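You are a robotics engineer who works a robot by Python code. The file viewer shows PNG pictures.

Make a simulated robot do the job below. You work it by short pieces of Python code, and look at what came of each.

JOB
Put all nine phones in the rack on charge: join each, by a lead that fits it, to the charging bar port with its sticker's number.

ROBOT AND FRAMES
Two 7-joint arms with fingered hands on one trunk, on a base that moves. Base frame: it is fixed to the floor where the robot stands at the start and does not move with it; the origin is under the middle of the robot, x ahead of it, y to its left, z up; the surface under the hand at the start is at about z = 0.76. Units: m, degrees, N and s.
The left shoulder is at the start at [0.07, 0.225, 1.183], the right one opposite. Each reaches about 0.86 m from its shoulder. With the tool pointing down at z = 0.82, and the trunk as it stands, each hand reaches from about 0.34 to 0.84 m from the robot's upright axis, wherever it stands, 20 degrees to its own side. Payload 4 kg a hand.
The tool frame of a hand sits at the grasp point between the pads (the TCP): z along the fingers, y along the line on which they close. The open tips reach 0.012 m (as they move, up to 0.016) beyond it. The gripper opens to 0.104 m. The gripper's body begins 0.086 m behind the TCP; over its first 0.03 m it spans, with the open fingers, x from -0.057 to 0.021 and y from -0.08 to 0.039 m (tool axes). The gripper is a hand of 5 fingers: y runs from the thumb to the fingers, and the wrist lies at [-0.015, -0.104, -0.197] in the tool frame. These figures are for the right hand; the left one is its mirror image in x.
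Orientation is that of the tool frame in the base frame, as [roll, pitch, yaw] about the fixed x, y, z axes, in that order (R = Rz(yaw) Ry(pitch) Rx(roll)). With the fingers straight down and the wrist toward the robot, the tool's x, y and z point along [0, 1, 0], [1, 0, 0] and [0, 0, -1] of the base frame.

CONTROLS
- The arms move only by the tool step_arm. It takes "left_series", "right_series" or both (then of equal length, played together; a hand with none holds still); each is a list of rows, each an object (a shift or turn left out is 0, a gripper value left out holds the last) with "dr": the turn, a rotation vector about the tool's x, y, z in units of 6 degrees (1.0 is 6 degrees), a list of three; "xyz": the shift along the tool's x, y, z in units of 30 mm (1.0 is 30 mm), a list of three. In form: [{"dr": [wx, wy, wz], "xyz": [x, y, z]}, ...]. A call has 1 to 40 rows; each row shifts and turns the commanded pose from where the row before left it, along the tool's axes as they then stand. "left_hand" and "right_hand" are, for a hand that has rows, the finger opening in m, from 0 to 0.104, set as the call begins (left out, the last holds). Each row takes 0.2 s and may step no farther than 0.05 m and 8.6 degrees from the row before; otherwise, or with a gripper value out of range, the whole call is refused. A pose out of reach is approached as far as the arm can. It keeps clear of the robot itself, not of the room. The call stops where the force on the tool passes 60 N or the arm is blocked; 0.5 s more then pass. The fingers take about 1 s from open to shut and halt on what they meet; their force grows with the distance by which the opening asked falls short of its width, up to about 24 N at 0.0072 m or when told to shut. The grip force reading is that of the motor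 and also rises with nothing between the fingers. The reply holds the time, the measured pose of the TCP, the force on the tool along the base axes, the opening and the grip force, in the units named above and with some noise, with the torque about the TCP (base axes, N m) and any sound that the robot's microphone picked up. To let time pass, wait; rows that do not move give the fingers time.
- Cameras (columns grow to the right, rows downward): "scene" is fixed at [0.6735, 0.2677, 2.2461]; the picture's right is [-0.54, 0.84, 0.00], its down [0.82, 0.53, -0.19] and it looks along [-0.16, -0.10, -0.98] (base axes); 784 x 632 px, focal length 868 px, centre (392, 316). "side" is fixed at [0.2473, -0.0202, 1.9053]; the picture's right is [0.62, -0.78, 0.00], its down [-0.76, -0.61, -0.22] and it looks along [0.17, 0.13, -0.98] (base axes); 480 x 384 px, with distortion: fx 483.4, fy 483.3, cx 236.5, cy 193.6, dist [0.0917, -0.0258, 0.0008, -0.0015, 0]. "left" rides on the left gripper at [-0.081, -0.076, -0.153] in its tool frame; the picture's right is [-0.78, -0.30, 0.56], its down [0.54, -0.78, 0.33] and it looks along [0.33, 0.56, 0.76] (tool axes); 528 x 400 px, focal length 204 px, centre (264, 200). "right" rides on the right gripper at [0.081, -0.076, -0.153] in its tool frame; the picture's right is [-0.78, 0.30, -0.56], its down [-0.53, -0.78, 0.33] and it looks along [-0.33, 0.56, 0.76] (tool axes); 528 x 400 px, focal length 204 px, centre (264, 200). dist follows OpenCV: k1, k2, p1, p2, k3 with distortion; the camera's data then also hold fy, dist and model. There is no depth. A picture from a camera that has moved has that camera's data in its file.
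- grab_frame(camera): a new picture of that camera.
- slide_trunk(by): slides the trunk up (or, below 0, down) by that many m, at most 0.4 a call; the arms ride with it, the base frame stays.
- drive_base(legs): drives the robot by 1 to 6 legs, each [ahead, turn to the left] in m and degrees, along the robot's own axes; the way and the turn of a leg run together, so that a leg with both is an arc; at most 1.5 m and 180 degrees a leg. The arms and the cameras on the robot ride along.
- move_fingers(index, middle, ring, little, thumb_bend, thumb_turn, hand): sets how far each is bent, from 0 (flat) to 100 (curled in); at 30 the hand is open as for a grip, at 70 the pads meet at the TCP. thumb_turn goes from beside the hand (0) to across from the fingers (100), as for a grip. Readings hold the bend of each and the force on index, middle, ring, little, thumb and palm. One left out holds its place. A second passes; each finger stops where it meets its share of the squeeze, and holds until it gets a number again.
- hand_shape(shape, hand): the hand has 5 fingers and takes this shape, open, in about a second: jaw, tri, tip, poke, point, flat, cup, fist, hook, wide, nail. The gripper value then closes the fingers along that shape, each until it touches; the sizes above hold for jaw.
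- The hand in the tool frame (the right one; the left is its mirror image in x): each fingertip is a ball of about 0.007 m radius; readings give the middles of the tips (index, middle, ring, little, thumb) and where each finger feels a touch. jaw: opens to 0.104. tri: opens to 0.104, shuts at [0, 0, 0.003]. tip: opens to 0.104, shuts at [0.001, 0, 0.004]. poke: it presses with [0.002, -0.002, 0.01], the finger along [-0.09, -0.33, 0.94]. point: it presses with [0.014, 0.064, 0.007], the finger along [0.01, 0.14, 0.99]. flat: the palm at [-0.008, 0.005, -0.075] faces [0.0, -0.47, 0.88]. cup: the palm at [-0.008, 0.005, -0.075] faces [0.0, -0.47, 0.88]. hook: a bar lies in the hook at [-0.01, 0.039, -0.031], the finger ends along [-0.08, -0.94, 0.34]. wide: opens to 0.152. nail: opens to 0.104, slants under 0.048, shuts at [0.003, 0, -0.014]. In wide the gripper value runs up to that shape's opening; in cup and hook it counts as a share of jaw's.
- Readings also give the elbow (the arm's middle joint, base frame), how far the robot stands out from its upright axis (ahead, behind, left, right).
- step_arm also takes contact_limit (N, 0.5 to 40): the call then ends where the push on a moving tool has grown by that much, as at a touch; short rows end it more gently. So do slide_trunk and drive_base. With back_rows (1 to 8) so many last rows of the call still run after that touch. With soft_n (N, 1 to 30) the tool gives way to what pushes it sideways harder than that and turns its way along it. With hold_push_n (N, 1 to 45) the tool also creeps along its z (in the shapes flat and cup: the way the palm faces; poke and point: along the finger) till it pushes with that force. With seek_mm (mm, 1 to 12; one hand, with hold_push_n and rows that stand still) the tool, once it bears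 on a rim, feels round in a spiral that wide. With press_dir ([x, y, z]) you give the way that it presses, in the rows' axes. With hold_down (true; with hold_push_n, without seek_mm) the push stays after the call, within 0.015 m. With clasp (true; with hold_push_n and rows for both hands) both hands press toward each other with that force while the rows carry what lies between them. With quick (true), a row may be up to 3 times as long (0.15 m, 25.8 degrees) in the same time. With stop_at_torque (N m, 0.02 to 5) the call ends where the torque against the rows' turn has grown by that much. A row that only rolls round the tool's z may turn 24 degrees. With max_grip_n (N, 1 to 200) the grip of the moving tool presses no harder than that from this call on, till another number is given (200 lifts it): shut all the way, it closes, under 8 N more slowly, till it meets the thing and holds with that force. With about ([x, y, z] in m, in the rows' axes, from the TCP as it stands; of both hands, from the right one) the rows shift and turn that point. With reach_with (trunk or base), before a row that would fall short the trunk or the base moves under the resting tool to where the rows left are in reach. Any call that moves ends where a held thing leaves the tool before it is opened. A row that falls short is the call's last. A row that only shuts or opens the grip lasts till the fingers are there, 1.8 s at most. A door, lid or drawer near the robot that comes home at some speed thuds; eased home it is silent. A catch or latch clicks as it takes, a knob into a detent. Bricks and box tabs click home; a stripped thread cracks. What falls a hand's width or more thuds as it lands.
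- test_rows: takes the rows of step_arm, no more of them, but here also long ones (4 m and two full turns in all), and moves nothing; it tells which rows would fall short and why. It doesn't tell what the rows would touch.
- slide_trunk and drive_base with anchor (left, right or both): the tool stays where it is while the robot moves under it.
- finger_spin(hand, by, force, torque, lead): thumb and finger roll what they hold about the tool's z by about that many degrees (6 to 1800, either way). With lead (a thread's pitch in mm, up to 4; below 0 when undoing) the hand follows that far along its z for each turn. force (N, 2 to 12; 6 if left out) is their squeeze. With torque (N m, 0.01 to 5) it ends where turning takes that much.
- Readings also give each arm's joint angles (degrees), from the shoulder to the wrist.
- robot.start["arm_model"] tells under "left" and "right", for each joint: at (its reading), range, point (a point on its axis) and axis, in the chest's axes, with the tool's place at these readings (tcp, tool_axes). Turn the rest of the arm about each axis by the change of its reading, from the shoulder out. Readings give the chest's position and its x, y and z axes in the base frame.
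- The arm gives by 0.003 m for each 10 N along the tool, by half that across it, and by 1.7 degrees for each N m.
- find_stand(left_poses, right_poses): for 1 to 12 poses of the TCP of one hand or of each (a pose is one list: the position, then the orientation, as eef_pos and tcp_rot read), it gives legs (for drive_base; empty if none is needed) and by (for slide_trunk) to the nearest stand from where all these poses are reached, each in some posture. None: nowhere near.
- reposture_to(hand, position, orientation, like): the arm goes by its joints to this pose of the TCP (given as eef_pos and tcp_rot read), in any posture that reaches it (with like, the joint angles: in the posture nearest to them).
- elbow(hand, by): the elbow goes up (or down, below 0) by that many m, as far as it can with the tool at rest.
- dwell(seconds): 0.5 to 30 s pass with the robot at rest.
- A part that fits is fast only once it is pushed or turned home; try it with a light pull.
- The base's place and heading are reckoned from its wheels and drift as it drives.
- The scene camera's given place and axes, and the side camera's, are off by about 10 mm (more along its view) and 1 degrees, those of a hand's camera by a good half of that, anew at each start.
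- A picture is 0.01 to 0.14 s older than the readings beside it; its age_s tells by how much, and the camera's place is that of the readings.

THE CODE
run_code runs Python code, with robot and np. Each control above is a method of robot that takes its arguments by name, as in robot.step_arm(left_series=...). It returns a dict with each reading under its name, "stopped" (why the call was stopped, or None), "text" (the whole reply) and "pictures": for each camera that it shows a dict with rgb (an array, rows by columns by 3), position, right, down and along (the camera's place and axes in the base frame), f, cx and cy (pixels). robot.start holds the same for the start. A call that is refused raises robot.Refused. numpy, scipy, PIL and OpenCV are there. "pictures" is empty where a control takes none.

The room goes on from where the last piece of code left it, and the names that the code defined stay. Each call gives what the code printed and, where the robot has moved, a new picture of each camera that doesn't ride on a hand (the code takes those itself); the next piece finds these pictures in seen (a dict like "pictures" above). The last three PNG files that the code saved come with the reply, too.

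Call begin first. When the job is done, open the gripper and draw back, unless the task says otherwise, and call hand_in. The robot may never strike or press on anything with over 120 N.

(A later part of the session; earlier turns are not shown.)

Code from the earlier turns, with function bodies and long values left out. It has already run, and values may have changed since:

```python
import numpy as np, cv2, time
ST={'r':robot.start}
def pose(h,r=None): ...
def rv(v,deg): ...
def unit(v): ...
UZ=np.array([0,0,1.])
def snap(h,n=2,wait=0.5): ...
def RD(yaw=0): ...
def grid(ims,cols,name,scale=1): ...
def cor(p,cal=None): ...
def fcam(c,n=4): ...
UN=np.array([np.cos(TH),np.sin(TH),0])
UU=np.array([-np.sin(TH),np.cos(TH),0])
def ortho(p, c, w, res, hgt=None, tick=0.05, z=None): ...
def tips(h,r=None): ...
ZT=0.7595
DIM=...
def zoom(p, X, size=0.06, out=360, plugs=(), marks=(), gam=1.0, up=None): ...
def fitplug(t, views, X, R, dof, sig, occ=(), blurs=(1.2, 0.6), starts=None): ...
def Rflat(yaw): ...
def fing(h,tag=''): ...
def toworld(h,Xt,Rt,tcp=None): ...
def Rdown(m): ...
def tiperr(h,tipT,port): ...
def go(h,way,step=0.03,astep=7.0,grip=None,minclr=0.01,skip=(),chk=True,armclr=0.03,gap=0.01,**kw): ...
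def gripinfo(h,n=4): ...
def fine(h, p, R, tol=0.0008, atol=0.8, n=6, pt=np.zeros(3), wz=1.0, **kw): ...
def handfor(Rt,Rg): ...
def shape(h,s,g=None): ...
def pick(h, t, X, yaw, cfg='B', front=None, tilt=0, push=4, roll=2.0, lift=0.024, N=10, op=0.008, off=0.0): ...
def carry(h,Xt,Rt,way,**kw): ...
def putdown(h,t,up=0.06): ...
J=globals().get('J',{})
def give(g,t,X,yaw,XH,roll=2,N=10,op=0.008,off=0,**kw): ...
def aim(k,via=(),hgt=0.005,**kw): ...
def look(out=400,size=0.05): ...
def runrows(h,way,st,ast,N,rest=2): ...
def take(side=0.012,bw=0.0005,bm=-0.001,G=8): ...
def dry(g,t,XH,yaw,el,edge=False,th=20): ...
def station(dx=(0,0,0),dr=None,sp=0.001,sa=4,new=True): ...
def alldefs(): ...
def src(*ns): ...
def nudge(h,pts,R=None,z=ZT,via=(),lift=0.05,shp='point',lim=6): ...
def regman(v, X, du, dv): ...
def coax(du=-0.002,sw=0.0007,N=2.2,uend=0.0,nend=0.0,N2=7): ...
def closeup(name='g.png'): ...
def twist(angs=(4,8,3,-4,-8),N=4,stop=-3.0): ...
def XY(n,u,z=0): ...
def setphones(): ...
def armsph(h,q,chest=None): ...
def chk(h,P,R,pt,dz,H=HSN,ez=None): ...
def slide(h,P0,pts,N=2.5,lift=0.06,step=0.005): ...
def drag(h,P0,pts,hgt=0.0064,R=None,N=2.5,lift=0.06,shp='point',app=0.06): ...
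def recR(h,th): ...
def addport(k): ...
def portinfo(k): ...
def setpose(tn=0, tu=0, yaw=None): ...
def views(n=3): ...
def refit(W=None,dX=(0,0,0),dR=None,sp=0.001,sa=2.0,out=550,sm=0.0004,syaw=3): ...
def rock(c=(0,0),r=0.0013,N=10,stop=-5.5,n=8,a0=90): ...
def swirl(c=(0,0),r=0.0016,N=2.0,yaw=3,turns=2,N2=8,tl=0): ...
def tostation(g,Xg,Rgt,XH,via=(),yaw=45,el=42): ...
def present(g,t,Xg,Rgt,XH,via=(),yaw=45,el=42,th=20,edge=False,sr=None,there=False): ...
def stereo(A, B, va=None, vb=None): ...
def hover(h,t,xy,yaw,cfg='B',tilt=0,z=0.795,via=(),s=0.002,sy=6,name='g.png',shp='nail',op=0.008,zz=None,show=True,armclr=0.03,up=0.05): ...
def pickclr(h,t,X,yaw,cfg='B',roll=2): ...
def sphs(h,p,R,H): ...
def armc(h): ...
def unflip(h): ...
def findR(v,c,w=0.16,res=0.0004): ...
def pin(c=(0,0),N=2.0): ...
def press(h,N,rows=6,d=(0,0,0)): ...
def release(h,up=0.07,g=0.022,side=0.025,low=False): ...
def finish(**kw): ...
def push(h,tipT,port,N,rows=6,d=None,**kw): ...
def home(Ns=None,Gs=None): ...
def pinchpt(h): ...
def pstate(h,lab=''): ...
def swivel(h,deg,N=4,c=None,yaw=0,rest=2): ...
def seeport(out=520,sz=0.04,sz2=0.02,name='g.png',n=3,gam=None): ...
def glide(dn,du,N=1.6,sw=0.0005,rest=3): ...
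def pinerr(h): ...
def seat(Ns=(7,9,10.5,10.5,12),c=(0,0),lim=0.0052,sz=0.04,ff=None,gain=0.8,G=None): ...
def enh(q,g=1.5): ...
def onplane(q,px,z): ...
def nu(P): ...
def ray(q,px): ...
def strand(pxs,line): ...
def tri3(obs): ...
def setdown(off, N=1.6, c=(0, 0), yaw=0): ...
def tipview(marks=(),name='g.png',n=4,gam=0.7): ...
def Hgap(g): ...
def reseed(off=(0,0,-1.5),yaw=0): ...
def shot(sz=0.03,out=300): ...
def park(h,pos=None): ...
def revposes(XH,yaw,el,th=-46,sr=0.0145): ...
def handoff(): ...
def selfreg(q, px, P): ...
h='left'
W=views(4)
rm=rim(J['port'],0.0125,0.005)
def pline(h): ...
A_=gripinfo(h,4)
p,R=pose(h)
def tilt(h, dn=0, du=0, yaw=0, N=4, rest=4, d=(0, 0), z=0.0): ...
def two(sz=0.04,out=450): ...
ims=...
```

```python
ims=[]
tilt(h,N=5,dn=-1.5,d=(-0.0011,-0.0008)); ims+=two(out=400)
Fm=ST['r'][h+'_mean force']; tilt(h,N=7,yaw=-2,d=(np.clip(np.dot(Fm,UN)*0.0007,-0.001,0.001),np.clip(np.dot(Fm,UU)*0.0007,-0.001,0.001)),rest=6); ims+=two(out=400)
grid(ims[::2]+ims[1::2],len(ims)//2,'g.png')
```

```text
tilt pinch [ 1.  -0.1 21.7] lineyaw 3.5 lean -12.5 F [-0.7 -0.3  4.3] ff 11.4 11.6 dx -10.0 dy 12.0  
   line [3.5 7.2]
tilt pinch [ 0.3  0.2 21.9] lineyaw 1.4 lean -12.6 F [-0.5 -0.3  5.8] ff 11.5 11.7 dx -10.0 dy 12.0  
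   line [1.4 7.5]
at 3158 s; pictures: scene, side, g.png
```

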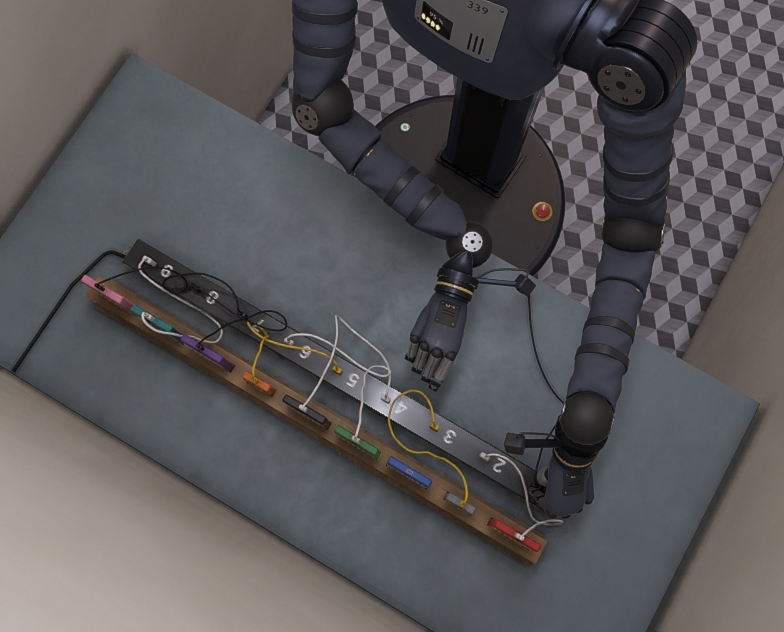

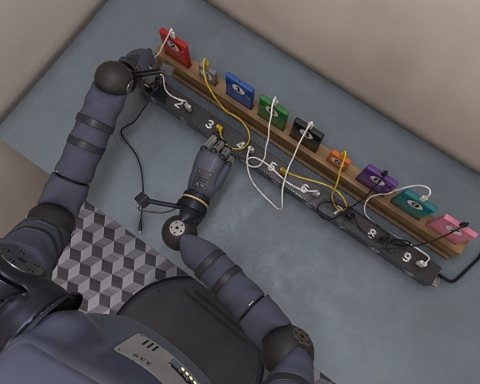

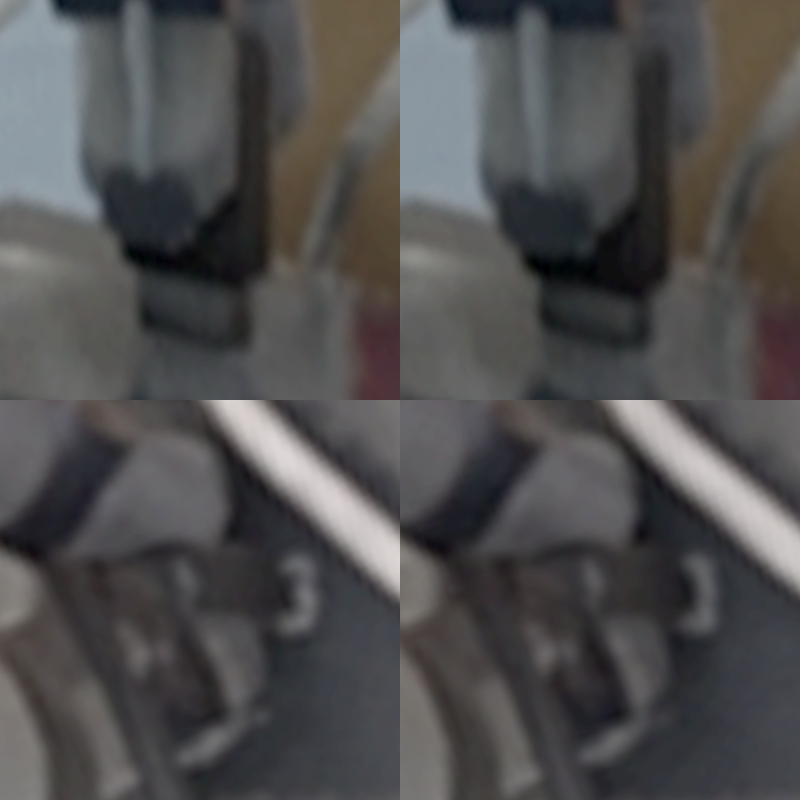

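```python
ims=[]; ok=False
for N in (9,12,15):
    Fm=ST['r'][h+'_mean force']; dd=(np.clip(np.dot(Fm,UN)*0.0006,-0.0008,0.0008),np.clip(np.dot(Fm,UU)*0.0006,-0.0008,0.0008))
    r=tilt(h,N=N,yaw=-2,d=dd,rest=7); ims.append(enh(zoom(cor(snap('right',2,0)),J['port']+UZ*0.012,0.04,350,gam=0.6),1.2)); T=np.array(r[h+'_fingertips'])
    if r.get('heard') or r['stopped'] or abs(T[0,0]-T[4,0])>0.0125: break
print(r.get('heard'))
if not r['stopped']: tilt(h,N=3,rest=5)
ims.append(enh(zoom(cor(snap('right',2,0)),J['port']+UZ*0.012,0.04,350,gam=0.6),1.2)); grid(ims,4,'g.png')
```

```text
tilt pinch [ 0.5  0.7 20.8] lineyaw -0.3 lean -12.8 F [-0.1 -0.8  8.3] ff 12.1 11.7 dx -10.0 dy 12.0  
   line [-0.3  7.4]
tilt pinch [-0.4  0.2 19.1] lineyaw -2.4 lean -12.7 F [-0.7 -0.3 11.5] ff 12.4 12.3 dx -10.0 dy 12.0  
   line [-2.4  7.7]
tilt pinch [ 0.4 -0.2 14.8] lineyaw -4.6 lean -12.7 F [-0.5  0.1 12.8] ff 13.6 12.4 dx -10.0 dy 12.0 snap 
   line [-4.6  7.5]
snap
tilt pinch [ 0.3  0.2 15.7] lineyaw -4.5 lean -12.7 F [0.6 0.3 6.3] ff 12.8 10.9 dx -10.0 dy 12.0  
   line [-4.5  7.3]
at 3166 s; pictures: scene, side, g.png
```

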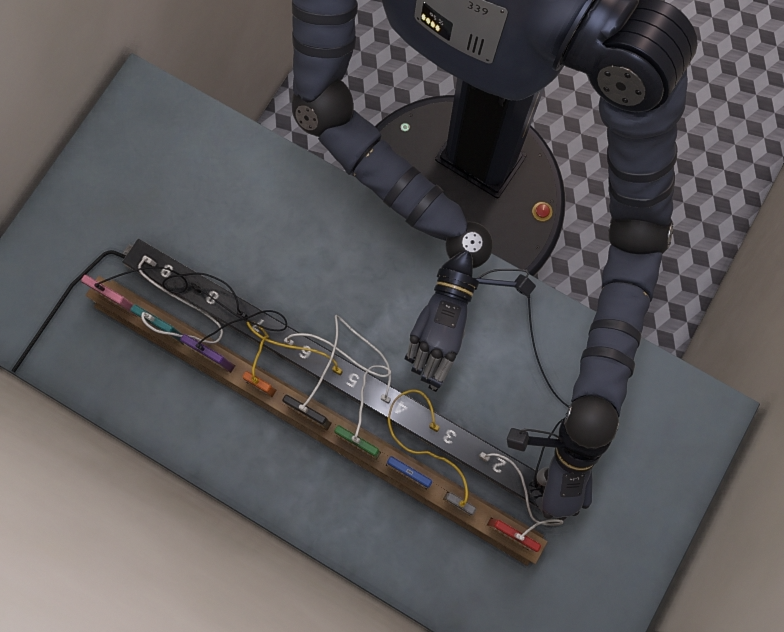

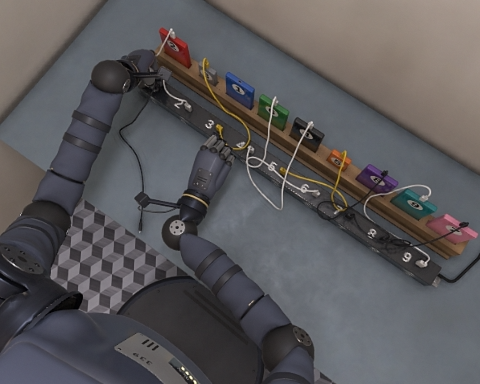

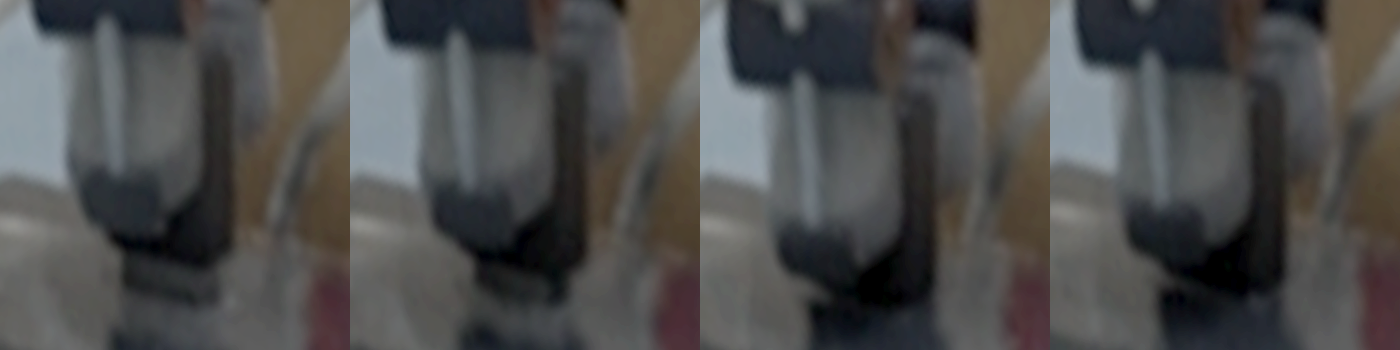

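```python
finish(side=0.015)
grid([J.pop('last'),ortho(cor(fcam('scene',3)),np.array([0.40,0.33,ZT+0.004]),0.45,0.0008),ortho(cor(fcam('side',3)),np.array([0.40,0.33,ZT+0.004]),0.45,0.0008)],3,'g.png')
```

```text
released None [0.1, 0.3, -0.1] [0.0, 0.0, 0.0, 0.1, 0.0, 0.1] None
at 3185 s; pictures: scene, side, g.png
```

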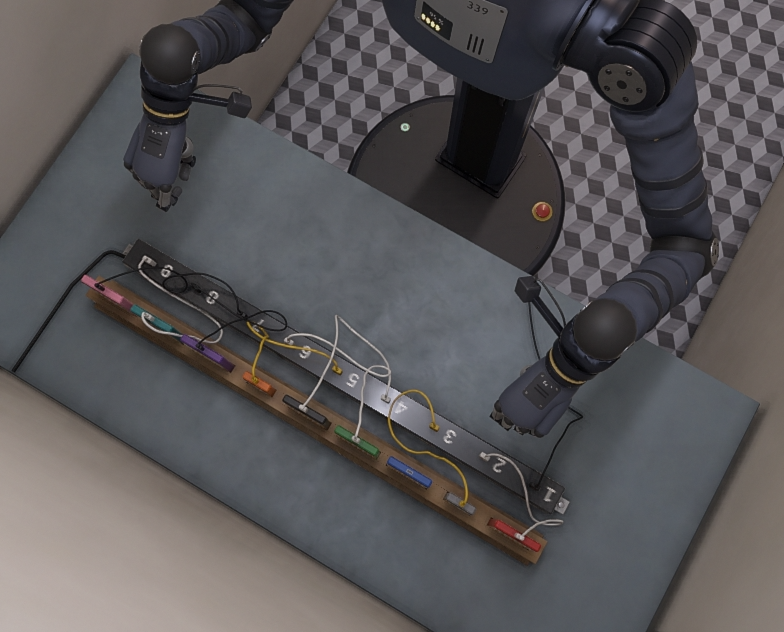

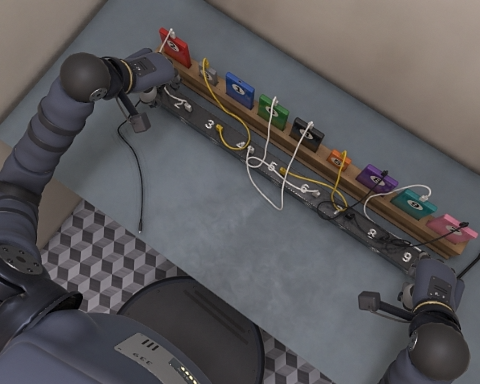

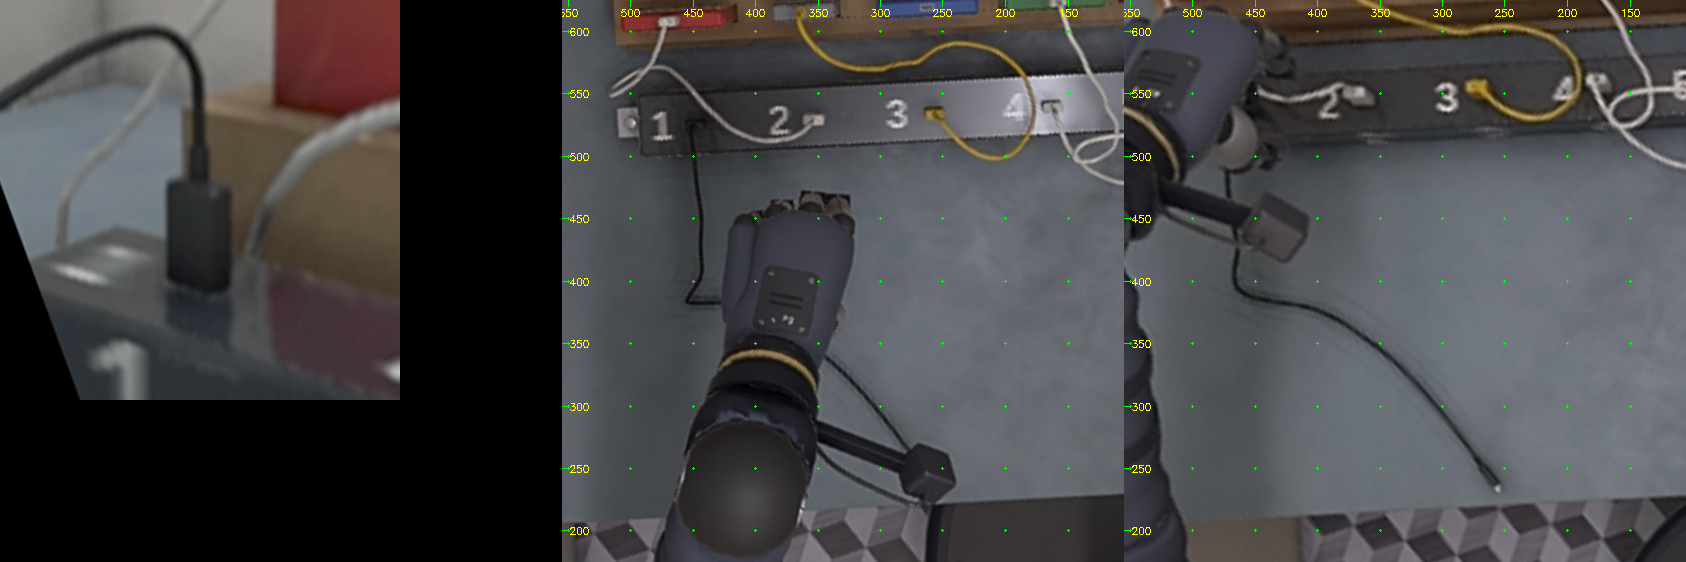

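```python
X,yw=hover('left','M',(0.245,0.263),-143,cfg='A',via=[(np.array([0.33,0.29,0.93]),RD(-30))],s=0.003)
```

```text
plug [0.2463 0.2623 0.7622] -143.6 q [-41.0, 25.8, 12.3, 123.1, 58.7, -61.0, -58.5] elbow [-0.1094, 0.3722, 1.0277] pick clearance ((0.2155, 'bar', 8), (0.1462, 'table', 11))
at 3190 s; pictures: scene, side, g.png
```

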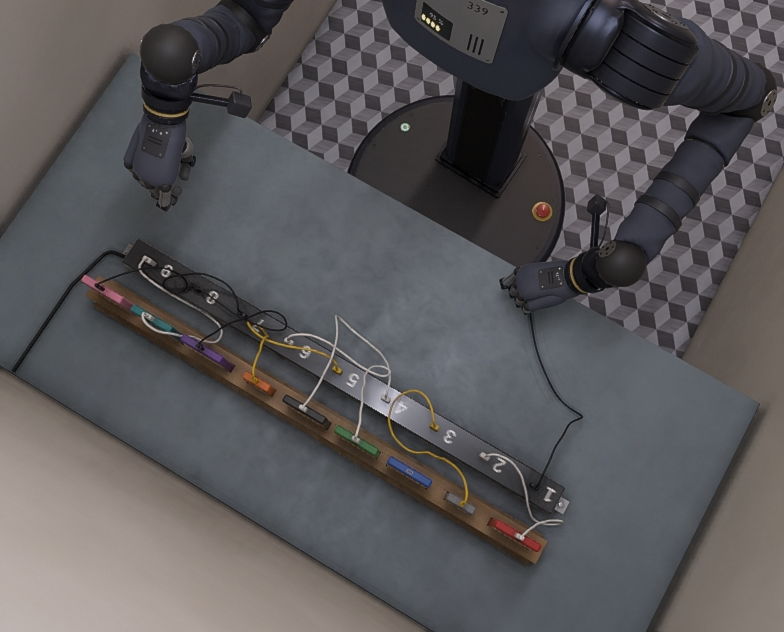

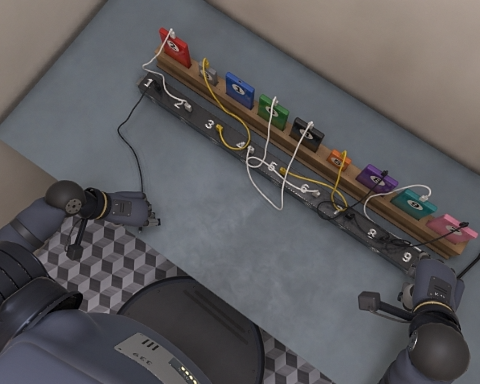

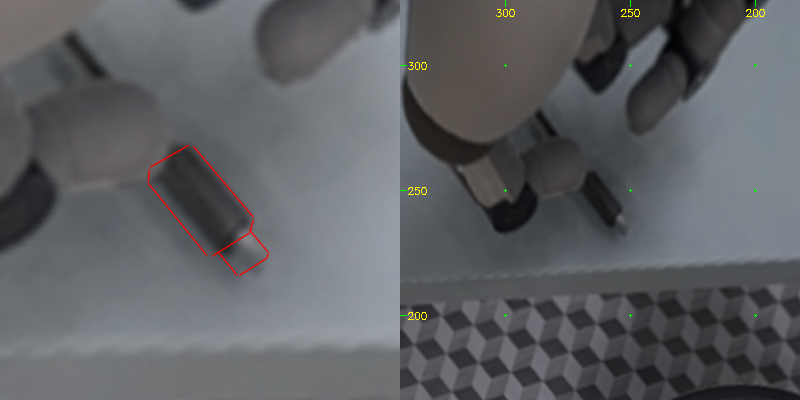

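```python
def fitedge(t,v,X,yw):
    X=np.array([X[0],X[1],ZT+DIM[t][0][1]/2]); E_=rv([1,0,0],90)
    X2,R2,x=fitplug(t,[v],X,None,lambda x:(X+[x[0],x[1],0],Rflat(yw+x[2])@E_),[0.002,0.002,5]); return X2,yw+x[2],R2
v=cor(snap('left',3,0)); X2,yw2,R2=fitedge('M',v,X,yw); print(X2,yw2)
im0=zoom(v,X2,0.05,400,[('M',X2,R2)],up=[1,0,0],gam=0.7)
Xt,Rt=pick('left','M',X2,yw2,cfg='A',front=0.010,op=0.004,lift=0.02,N=8)
r=carry('left',Xt,Rt,[((0.29,0.23,0.785),-125),((0.35,0.19,0.785),-100),((0.385,0.165,0.78),-85)],step=0.015); fing('left')
putdown('left','M',up=0.035)
v=cor(snap('left',3)); c_=np.array([0.385,0.165,ZT+0.004]); grid([im0,zoom(v,c_,0.06,400,up=[1,0,0],gam=0.7),ortho(v,c_,0.16,0.0004)],3,'g.png')
```

```text
[0.2454 0.262  0.7644] -142.98547954466426
down: along 1.7 across 0.3 tip heights [7.8 7.8] [0.9, 0.0, 0.1, 0.0, 4.2, 0.0]
shut: heights [7.1 7.5] 0.005 [7.9, 0.0, 0.0, 0.0, 5.2, 0.0] None
lift None 0.0035 [6.0, 0.0, 0.0, 0.0, 6.1, 0.0]
 t 3198.9 gap 0.004 ff [6.1, 0.1, 0.0, 0.0, 6.2, 0.1] F [0.1, -0.4, -0.7] tips [-0.0035, 0.0065, -0.0145] [-0.0031, -0.01, -0.0157] touch [[-0.0016, 0.0018, -0.0112], None, None, None, [-0.0027, -0.0049, -0.0116]] pos [0.387, 0.1686, 0.7656] stop None []
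at 3204 s; pictures: scene, side, g.png
```

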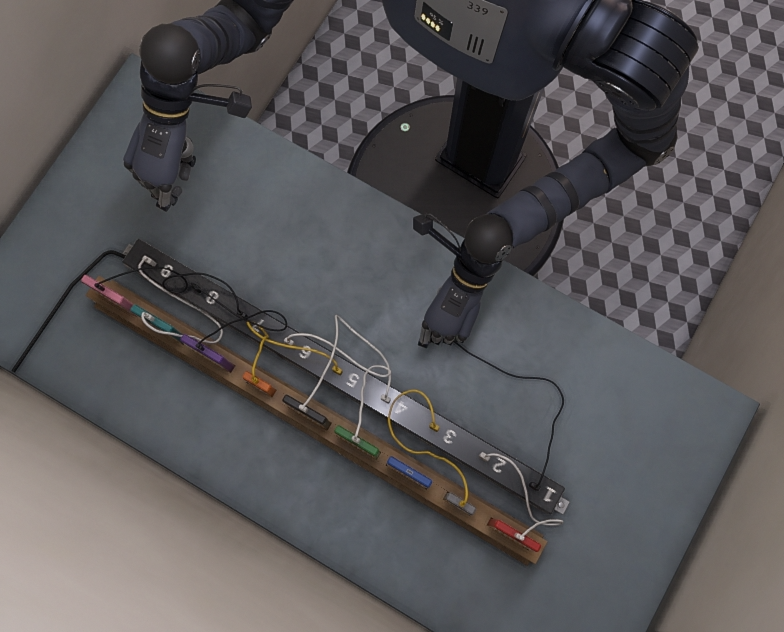

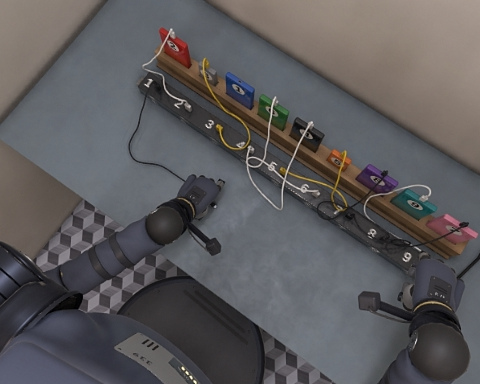

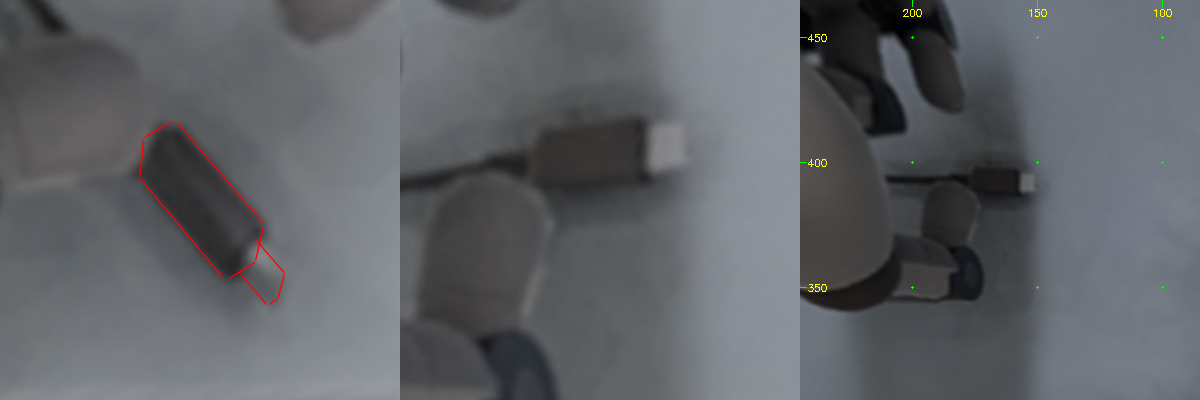

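```python
go('left',[(np.array([0.39,0.22,0.90]),RD(0)),(np.array([0.44,0.37,1.0]),RD(-10))],step=0.03)
shape('left','tip',0.024)
X,yw=hover('right','M',(0.3925,0.167),-92,cfg='B',via=[(np.array([0.42,-0.05,0.95]),RD(10))])
dry('right','M',(0.45,0.13,0.96),45,42,th=13)
```

```text
plug [0.3924 0.1658 0.7622] -92.3 q [35.9, -6.8, -88.3, 80.3, -1.5, -88.4, 90.3] elbow [0.2613, -0.1642, 0.999] pick clearance ((0.0731, 'bar', 2), (0.1458, 'table', 11))
right [ 56.  20. -77.  91.  83. -41.  26.] 0.0 (0.0968, 'plugblack', 9) (0.1744, 'plugpurple', 11)
left [-10.  16.   8. 114.  92. -59. -60.] 0.0 (0.1352, 'port4', 1) (0.1763, 'table', 4)
at 3215 s; pictures: scene, side, g.png
```

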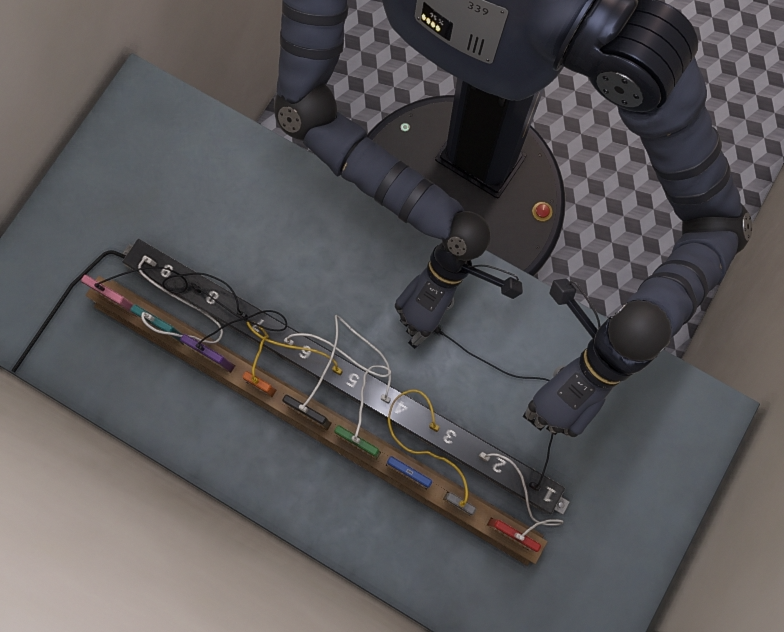

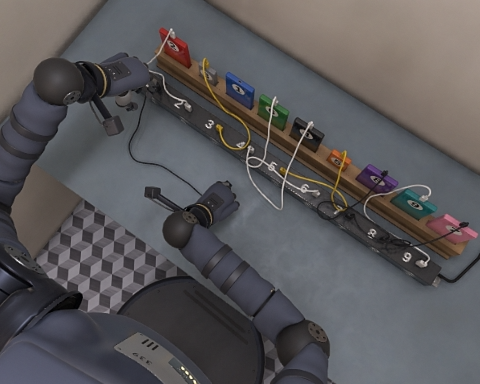

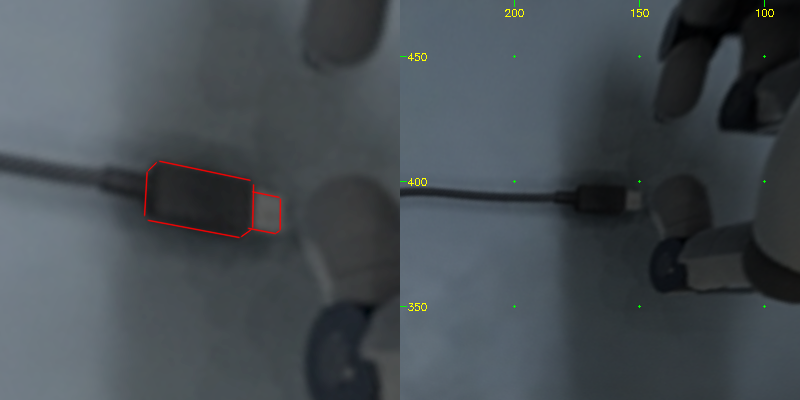

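```python
give('right','M',X,yw,(0.45,0.13,0.96),th=13)
```

```text
down: along 1.8 across -1.3 tip heights [6.5 7.5] [2.0, 0.1, 0.0, 0.0, 2.0, 0.0]
shut: heights [6.4 8.1] 0.0076 [11.2, 0.1, 0.0, 0.0, 7.1, 0.0] None
lift None 0.0057 [8.2, 0.0, 0.1, 0.1, 8.2, 0.0]
 t 3225.7 gap 0.0054 ff [7.4, 0.0, 0.1, 0.0, 7.4, 0.0] F [0.6, 0.0, 0.3] tips [0.0043, 0.0087, -0.014] [0.0035, -0.0131, -0.0156] touch [[0.002, 0.0035, -0.0103], None, None, None, [0.0014, -0.0072, -0.0109]] pos [0.4497, 0.132, 0.9467] stop None []
fit shift [-0.3 -0.2 -1.2] [0.  1.1 4.2] receiver sees it off by [ 0.1 -0.5 -0.3]
at 3226 s; pictures: scene, side, g.png
```

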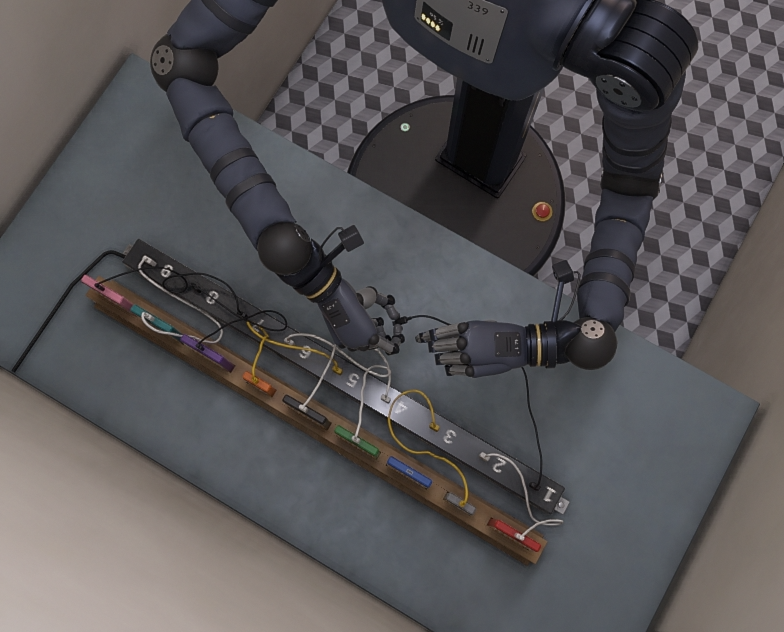

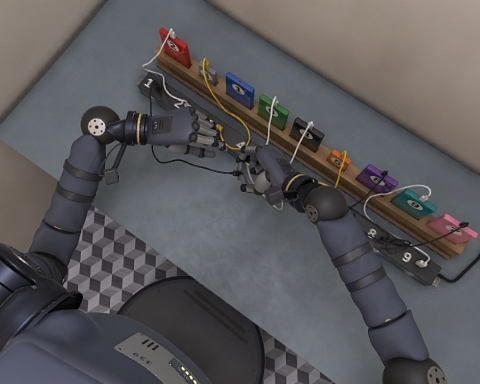

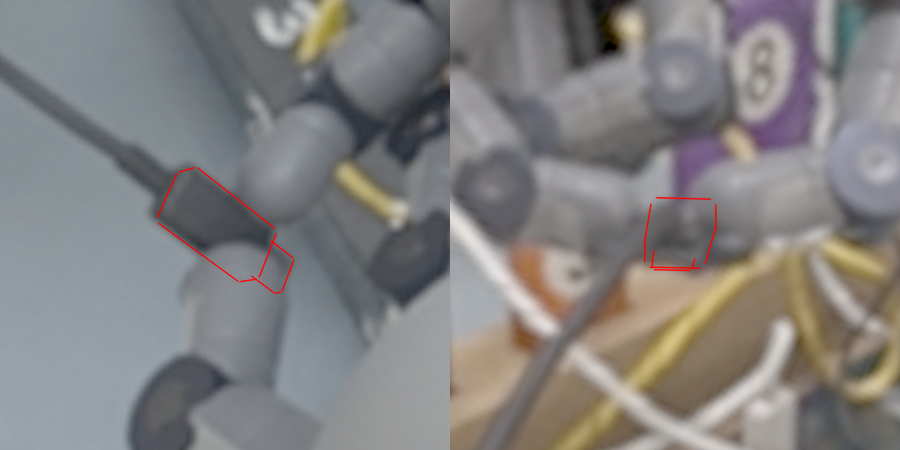

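```python
J['X']=J['X']-J['R'][:,0]*0.0004
take(bm=-0.0003,bw=0.0002); fing('left')
```

```text
receiver off (a,w,m) [-0.8 -0.1  0.1] [0.0, 0.0, 0.1, 0.0, 0.1, 0.0]
shut t 3232.8 gap 0.0002 ff [6.3, 0.0, 0.0, 0.0, 4.5, 0.0] F [0.1, 0.9, 1.0] tips [-0.0014, 0.0066, 0.0044] [0.0006, -0.0106, 0.0028] touch [[-0.0022, 0.0034, 0.0065], None, None, None, [-0.0012, -0.0068, 0.003]] pos [0.4443, 0.1344, 0.9647] stop None []
t 3237.6 touch-ball idx [ 0.8 -3.9  0.1] th [-1.9  5.9 -1.2] centres apart 17.4 mid touch [-1.  -2.8  3.6] N 4.8
centre-pinch (a,w,m) [4.5 0.4 1. ]
 t 3237.6 gap 0.0004 ff [4.8, 0.0, 0.0, 0.0, 4.9, 0.0] F [-0.3, 0.2, 0.5] tips [-0.002, 0.0047, 0.0046] [0.0012, -0.0124, 0.0036] touch [[-0.0012, 0.0007, 0.0044], None, None, None, [-0.0007, -0.0063, 0.0027]] pos [0.4445, 0.1341, 0.9643] stop None []
at 3238 s; pictures: scene, side, g0.png
```

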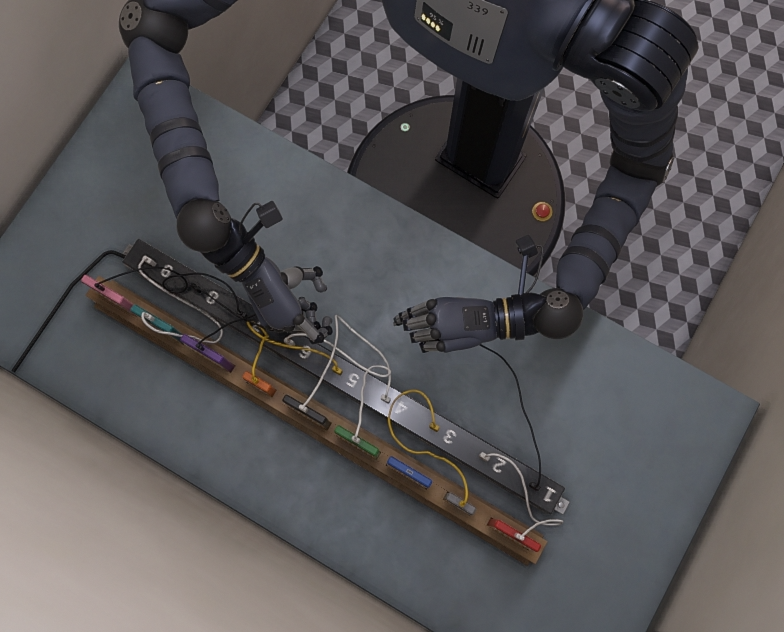

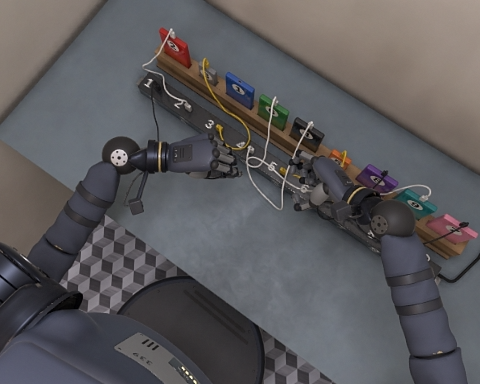

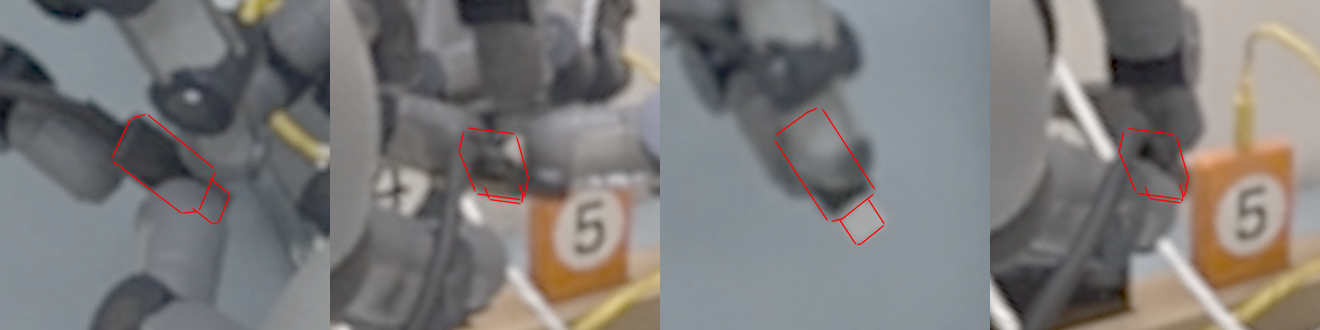

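```python
aim('blue',via=[(0.49,0.20,0.985),(0.57,0.255,0.985)],hgt=0.006,dirn=[-1,-0.7,0.45],D=(0.15,0.18,0.22,0.26,0.3),zmin=0.93)
print(ST['r']['left_joint angles'],ST['r']['right_joint angles']); pstate('left'); print(pline('left'),[((w_['position']-J['port'])*1000).round() for w_ in J['W']])
```

```text
elbow [0.2406, 0.3197, 0.997]
reg [array([0., 0., 0.]), array([-1. , -0.4, -0.2])]
t 3251.2 touch-ball idx [ 0.6 -4.9 -1.2] th [-0.7  6.7 -0.9] centres apart 17.8 mid touch [-0.4 -2.8  3.5] N 4.9
tilt n 0.7 u 1.1 yaw -1.8 tip err [-0.5  1.7  7.4] centre-pinch (a,w,m) [1.  1.1 0. ]
fit moved [-3.3  0.8  0.1] [ 1.6 -0.6  1.3] tips [-0.0019  0.005   0.0054] [ 0.0012 -0.0124  0.0036] 4.9
[29.1, 16.4, -0.7, 91.4, 25.1, -82.0, 10.1] [57.8, -3.6, -79.2, 64.0, -35.7, -40.3, 47.7]
 pinch [-0.7  0.3 23.8] lineyaw -11.5 lean -13.1 F [ 0.2 -0.3  0.2] ff 4.9 4.8 dx -3.1 dy 17.4  
[-11.5  -3.3] [array([-104.,  -92.,   68.]), array([-70., -45., 199.])]
at 3251 s; pictures: scene, side, g.png
```

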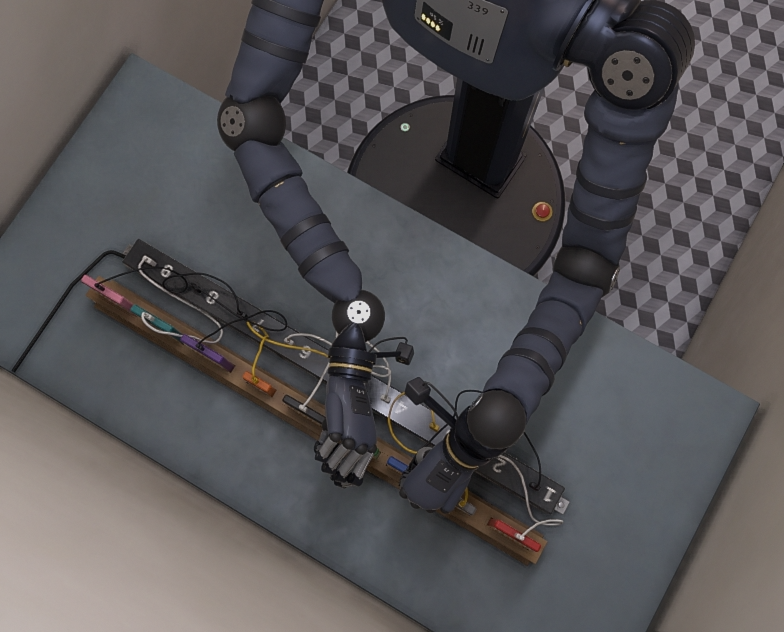

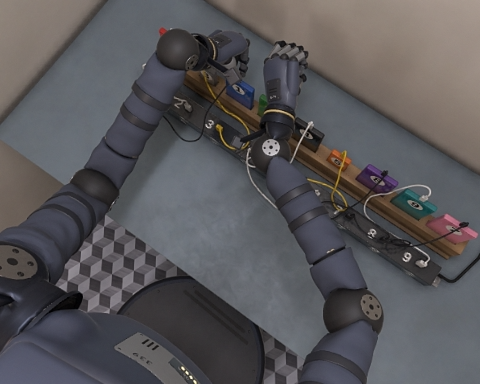

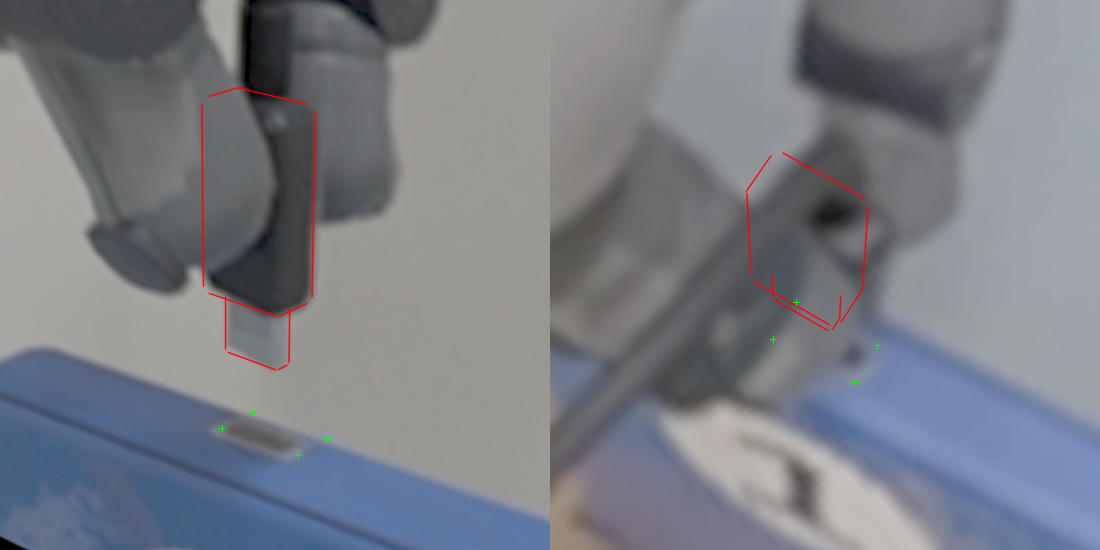

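```python
h='left'; W=J['W']; q=J['Z'][0]; q2=selfreg(q,(259,437),J['port']); dreg=q2['position']-q['position']; print(dreg*1000)
W0=dict(W[0]); W0['position']=W0['position']+dreg
X,R=toworld(h,J['Xt'],J['Rt']); d_=unit(J['port']-W0['position'])
refit([W0,W[1]],dX=(dreg@UN,dreg@UU,dreg[2]),dR=rv(UZ,-4),syaw=4,sp=0.0008,sa=2,out=650)
```

```text
[ 1.0938 -0.9854  0.3154]
tilt n 1.1 u 1.5 yaw -6.6 tip err [-0.3  0.1  8.3] centre-pinch (a,w,m) [-0.  -0.6  0.2]
fit moved [-0.6 -0.8  0.2] [ 0.8 -0.3  0.5] tips [-0.0019  0.005   0.0054] [ 0.0012 -0.0124  0.0036] 4.9
at 3251 s; pictures: g.png
```

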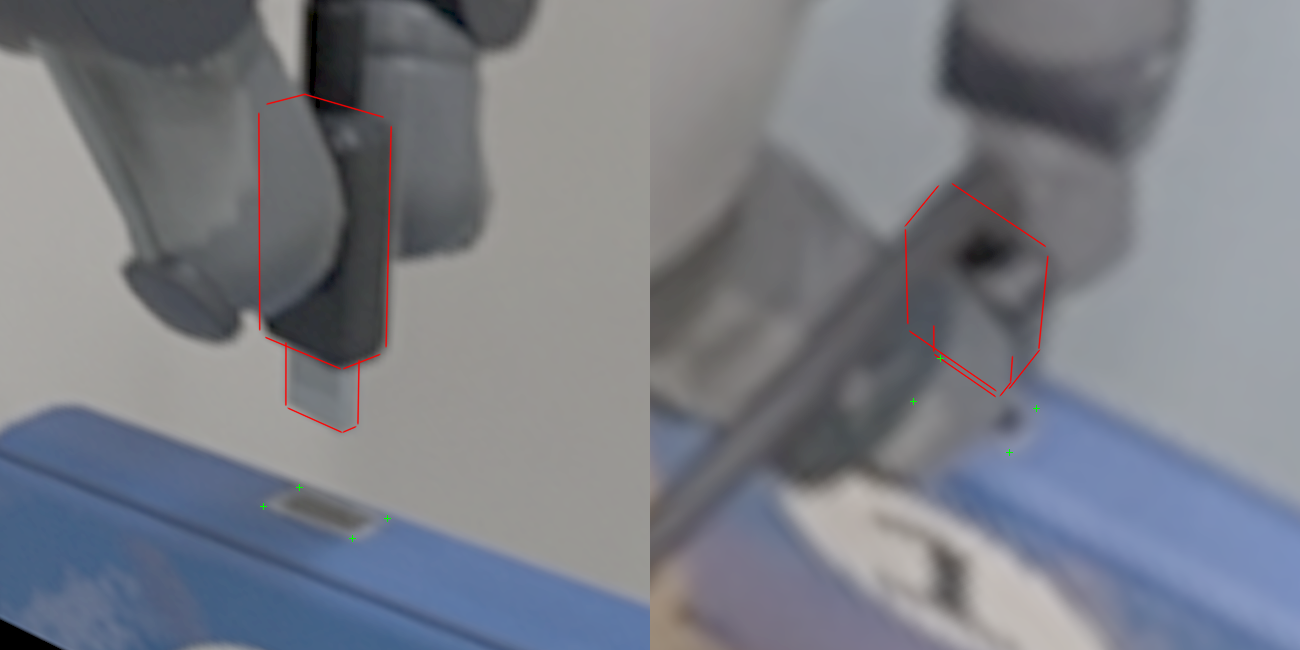

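```python
R0=handfor(J['Rt'],Rdown(UN*np.sign(J['Rt'][1,2])))
fine(h,J['port']+UZ*0.004,R0,0.0005,0.8,pt=J['tipT'],wz=0.25,n=5)
fine(h,J['port']+UZ*0.0018,R0,0.0004,0.8,pt=J['tipT'],wz=0.4,n=4); print(tiperr(h,J['tipT'],J['port'])); pstate(h); print(pline(h))
q=tipview(gam=0.8)
```

```text
[ 0.8 -0.8  1. ]
 pinch [ 0.4  0.2 17.3] lineyaw -1.9 lean -14.5 F [-0.4  0.1  0.5] ff 4.8 5.1 dx -2.6 dy 17.0  
[-1.9  0.9]
at 3257 s; pictures: scene, side, g.png
```

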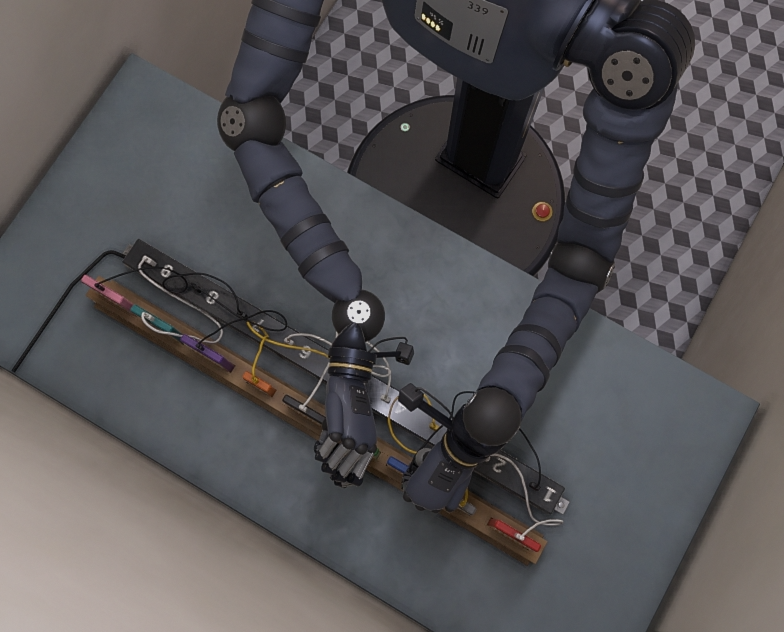

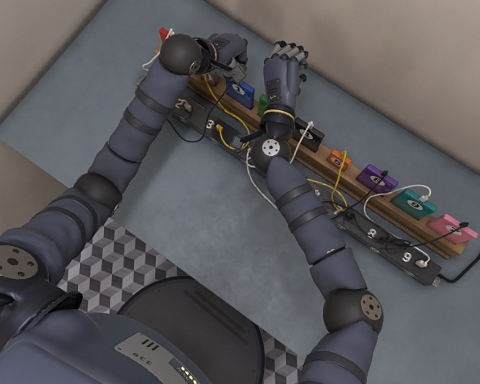

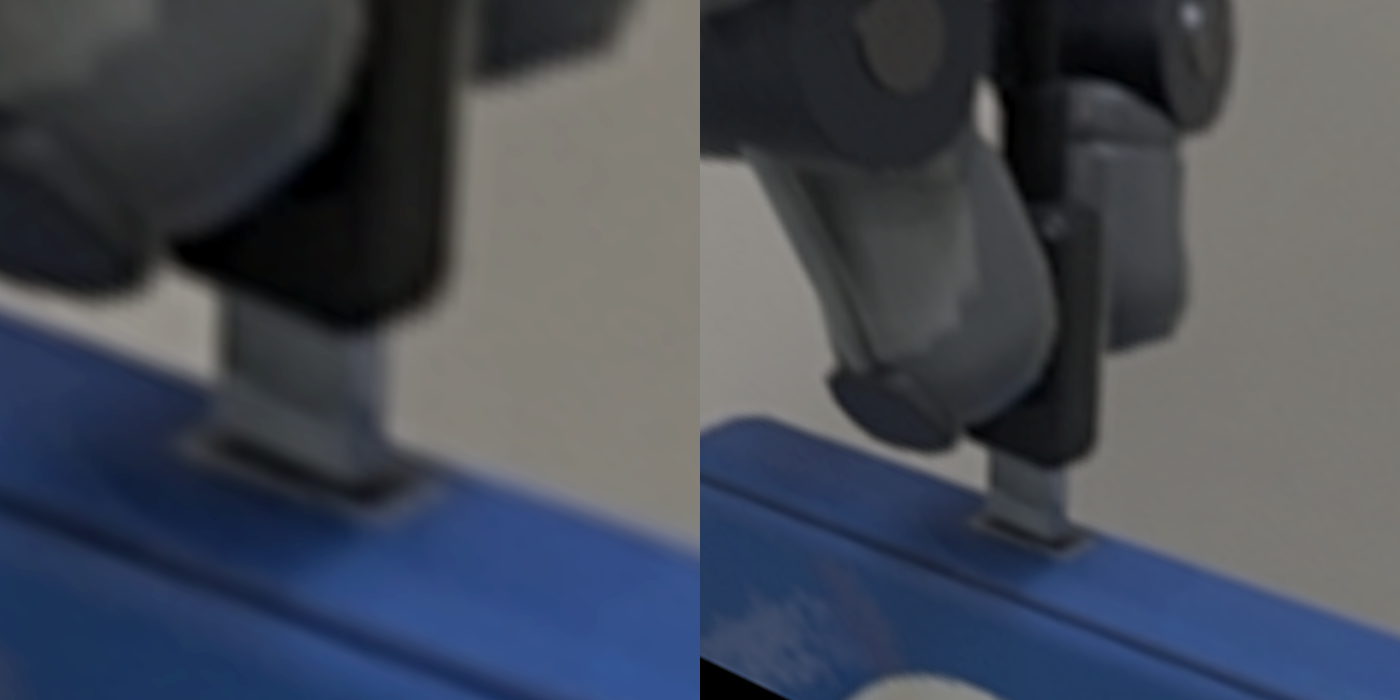

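```python
for i in range(3):
    r,Fm=runrows(h,[pose(h)],1,1,1.6,4); pstate(h)
    if Fm[2]>0.9: break
q=tipview(gam=0.8)
```

```text
pinch [ 0.   2.1 17.5] lineyaw -1.9 lean -14.5 F [-0.1 -0.1  1.2] ff 5.1 5.1 dx -2.6 dy 17.0
at 3263 s; pictures: scene, side, g.png
```

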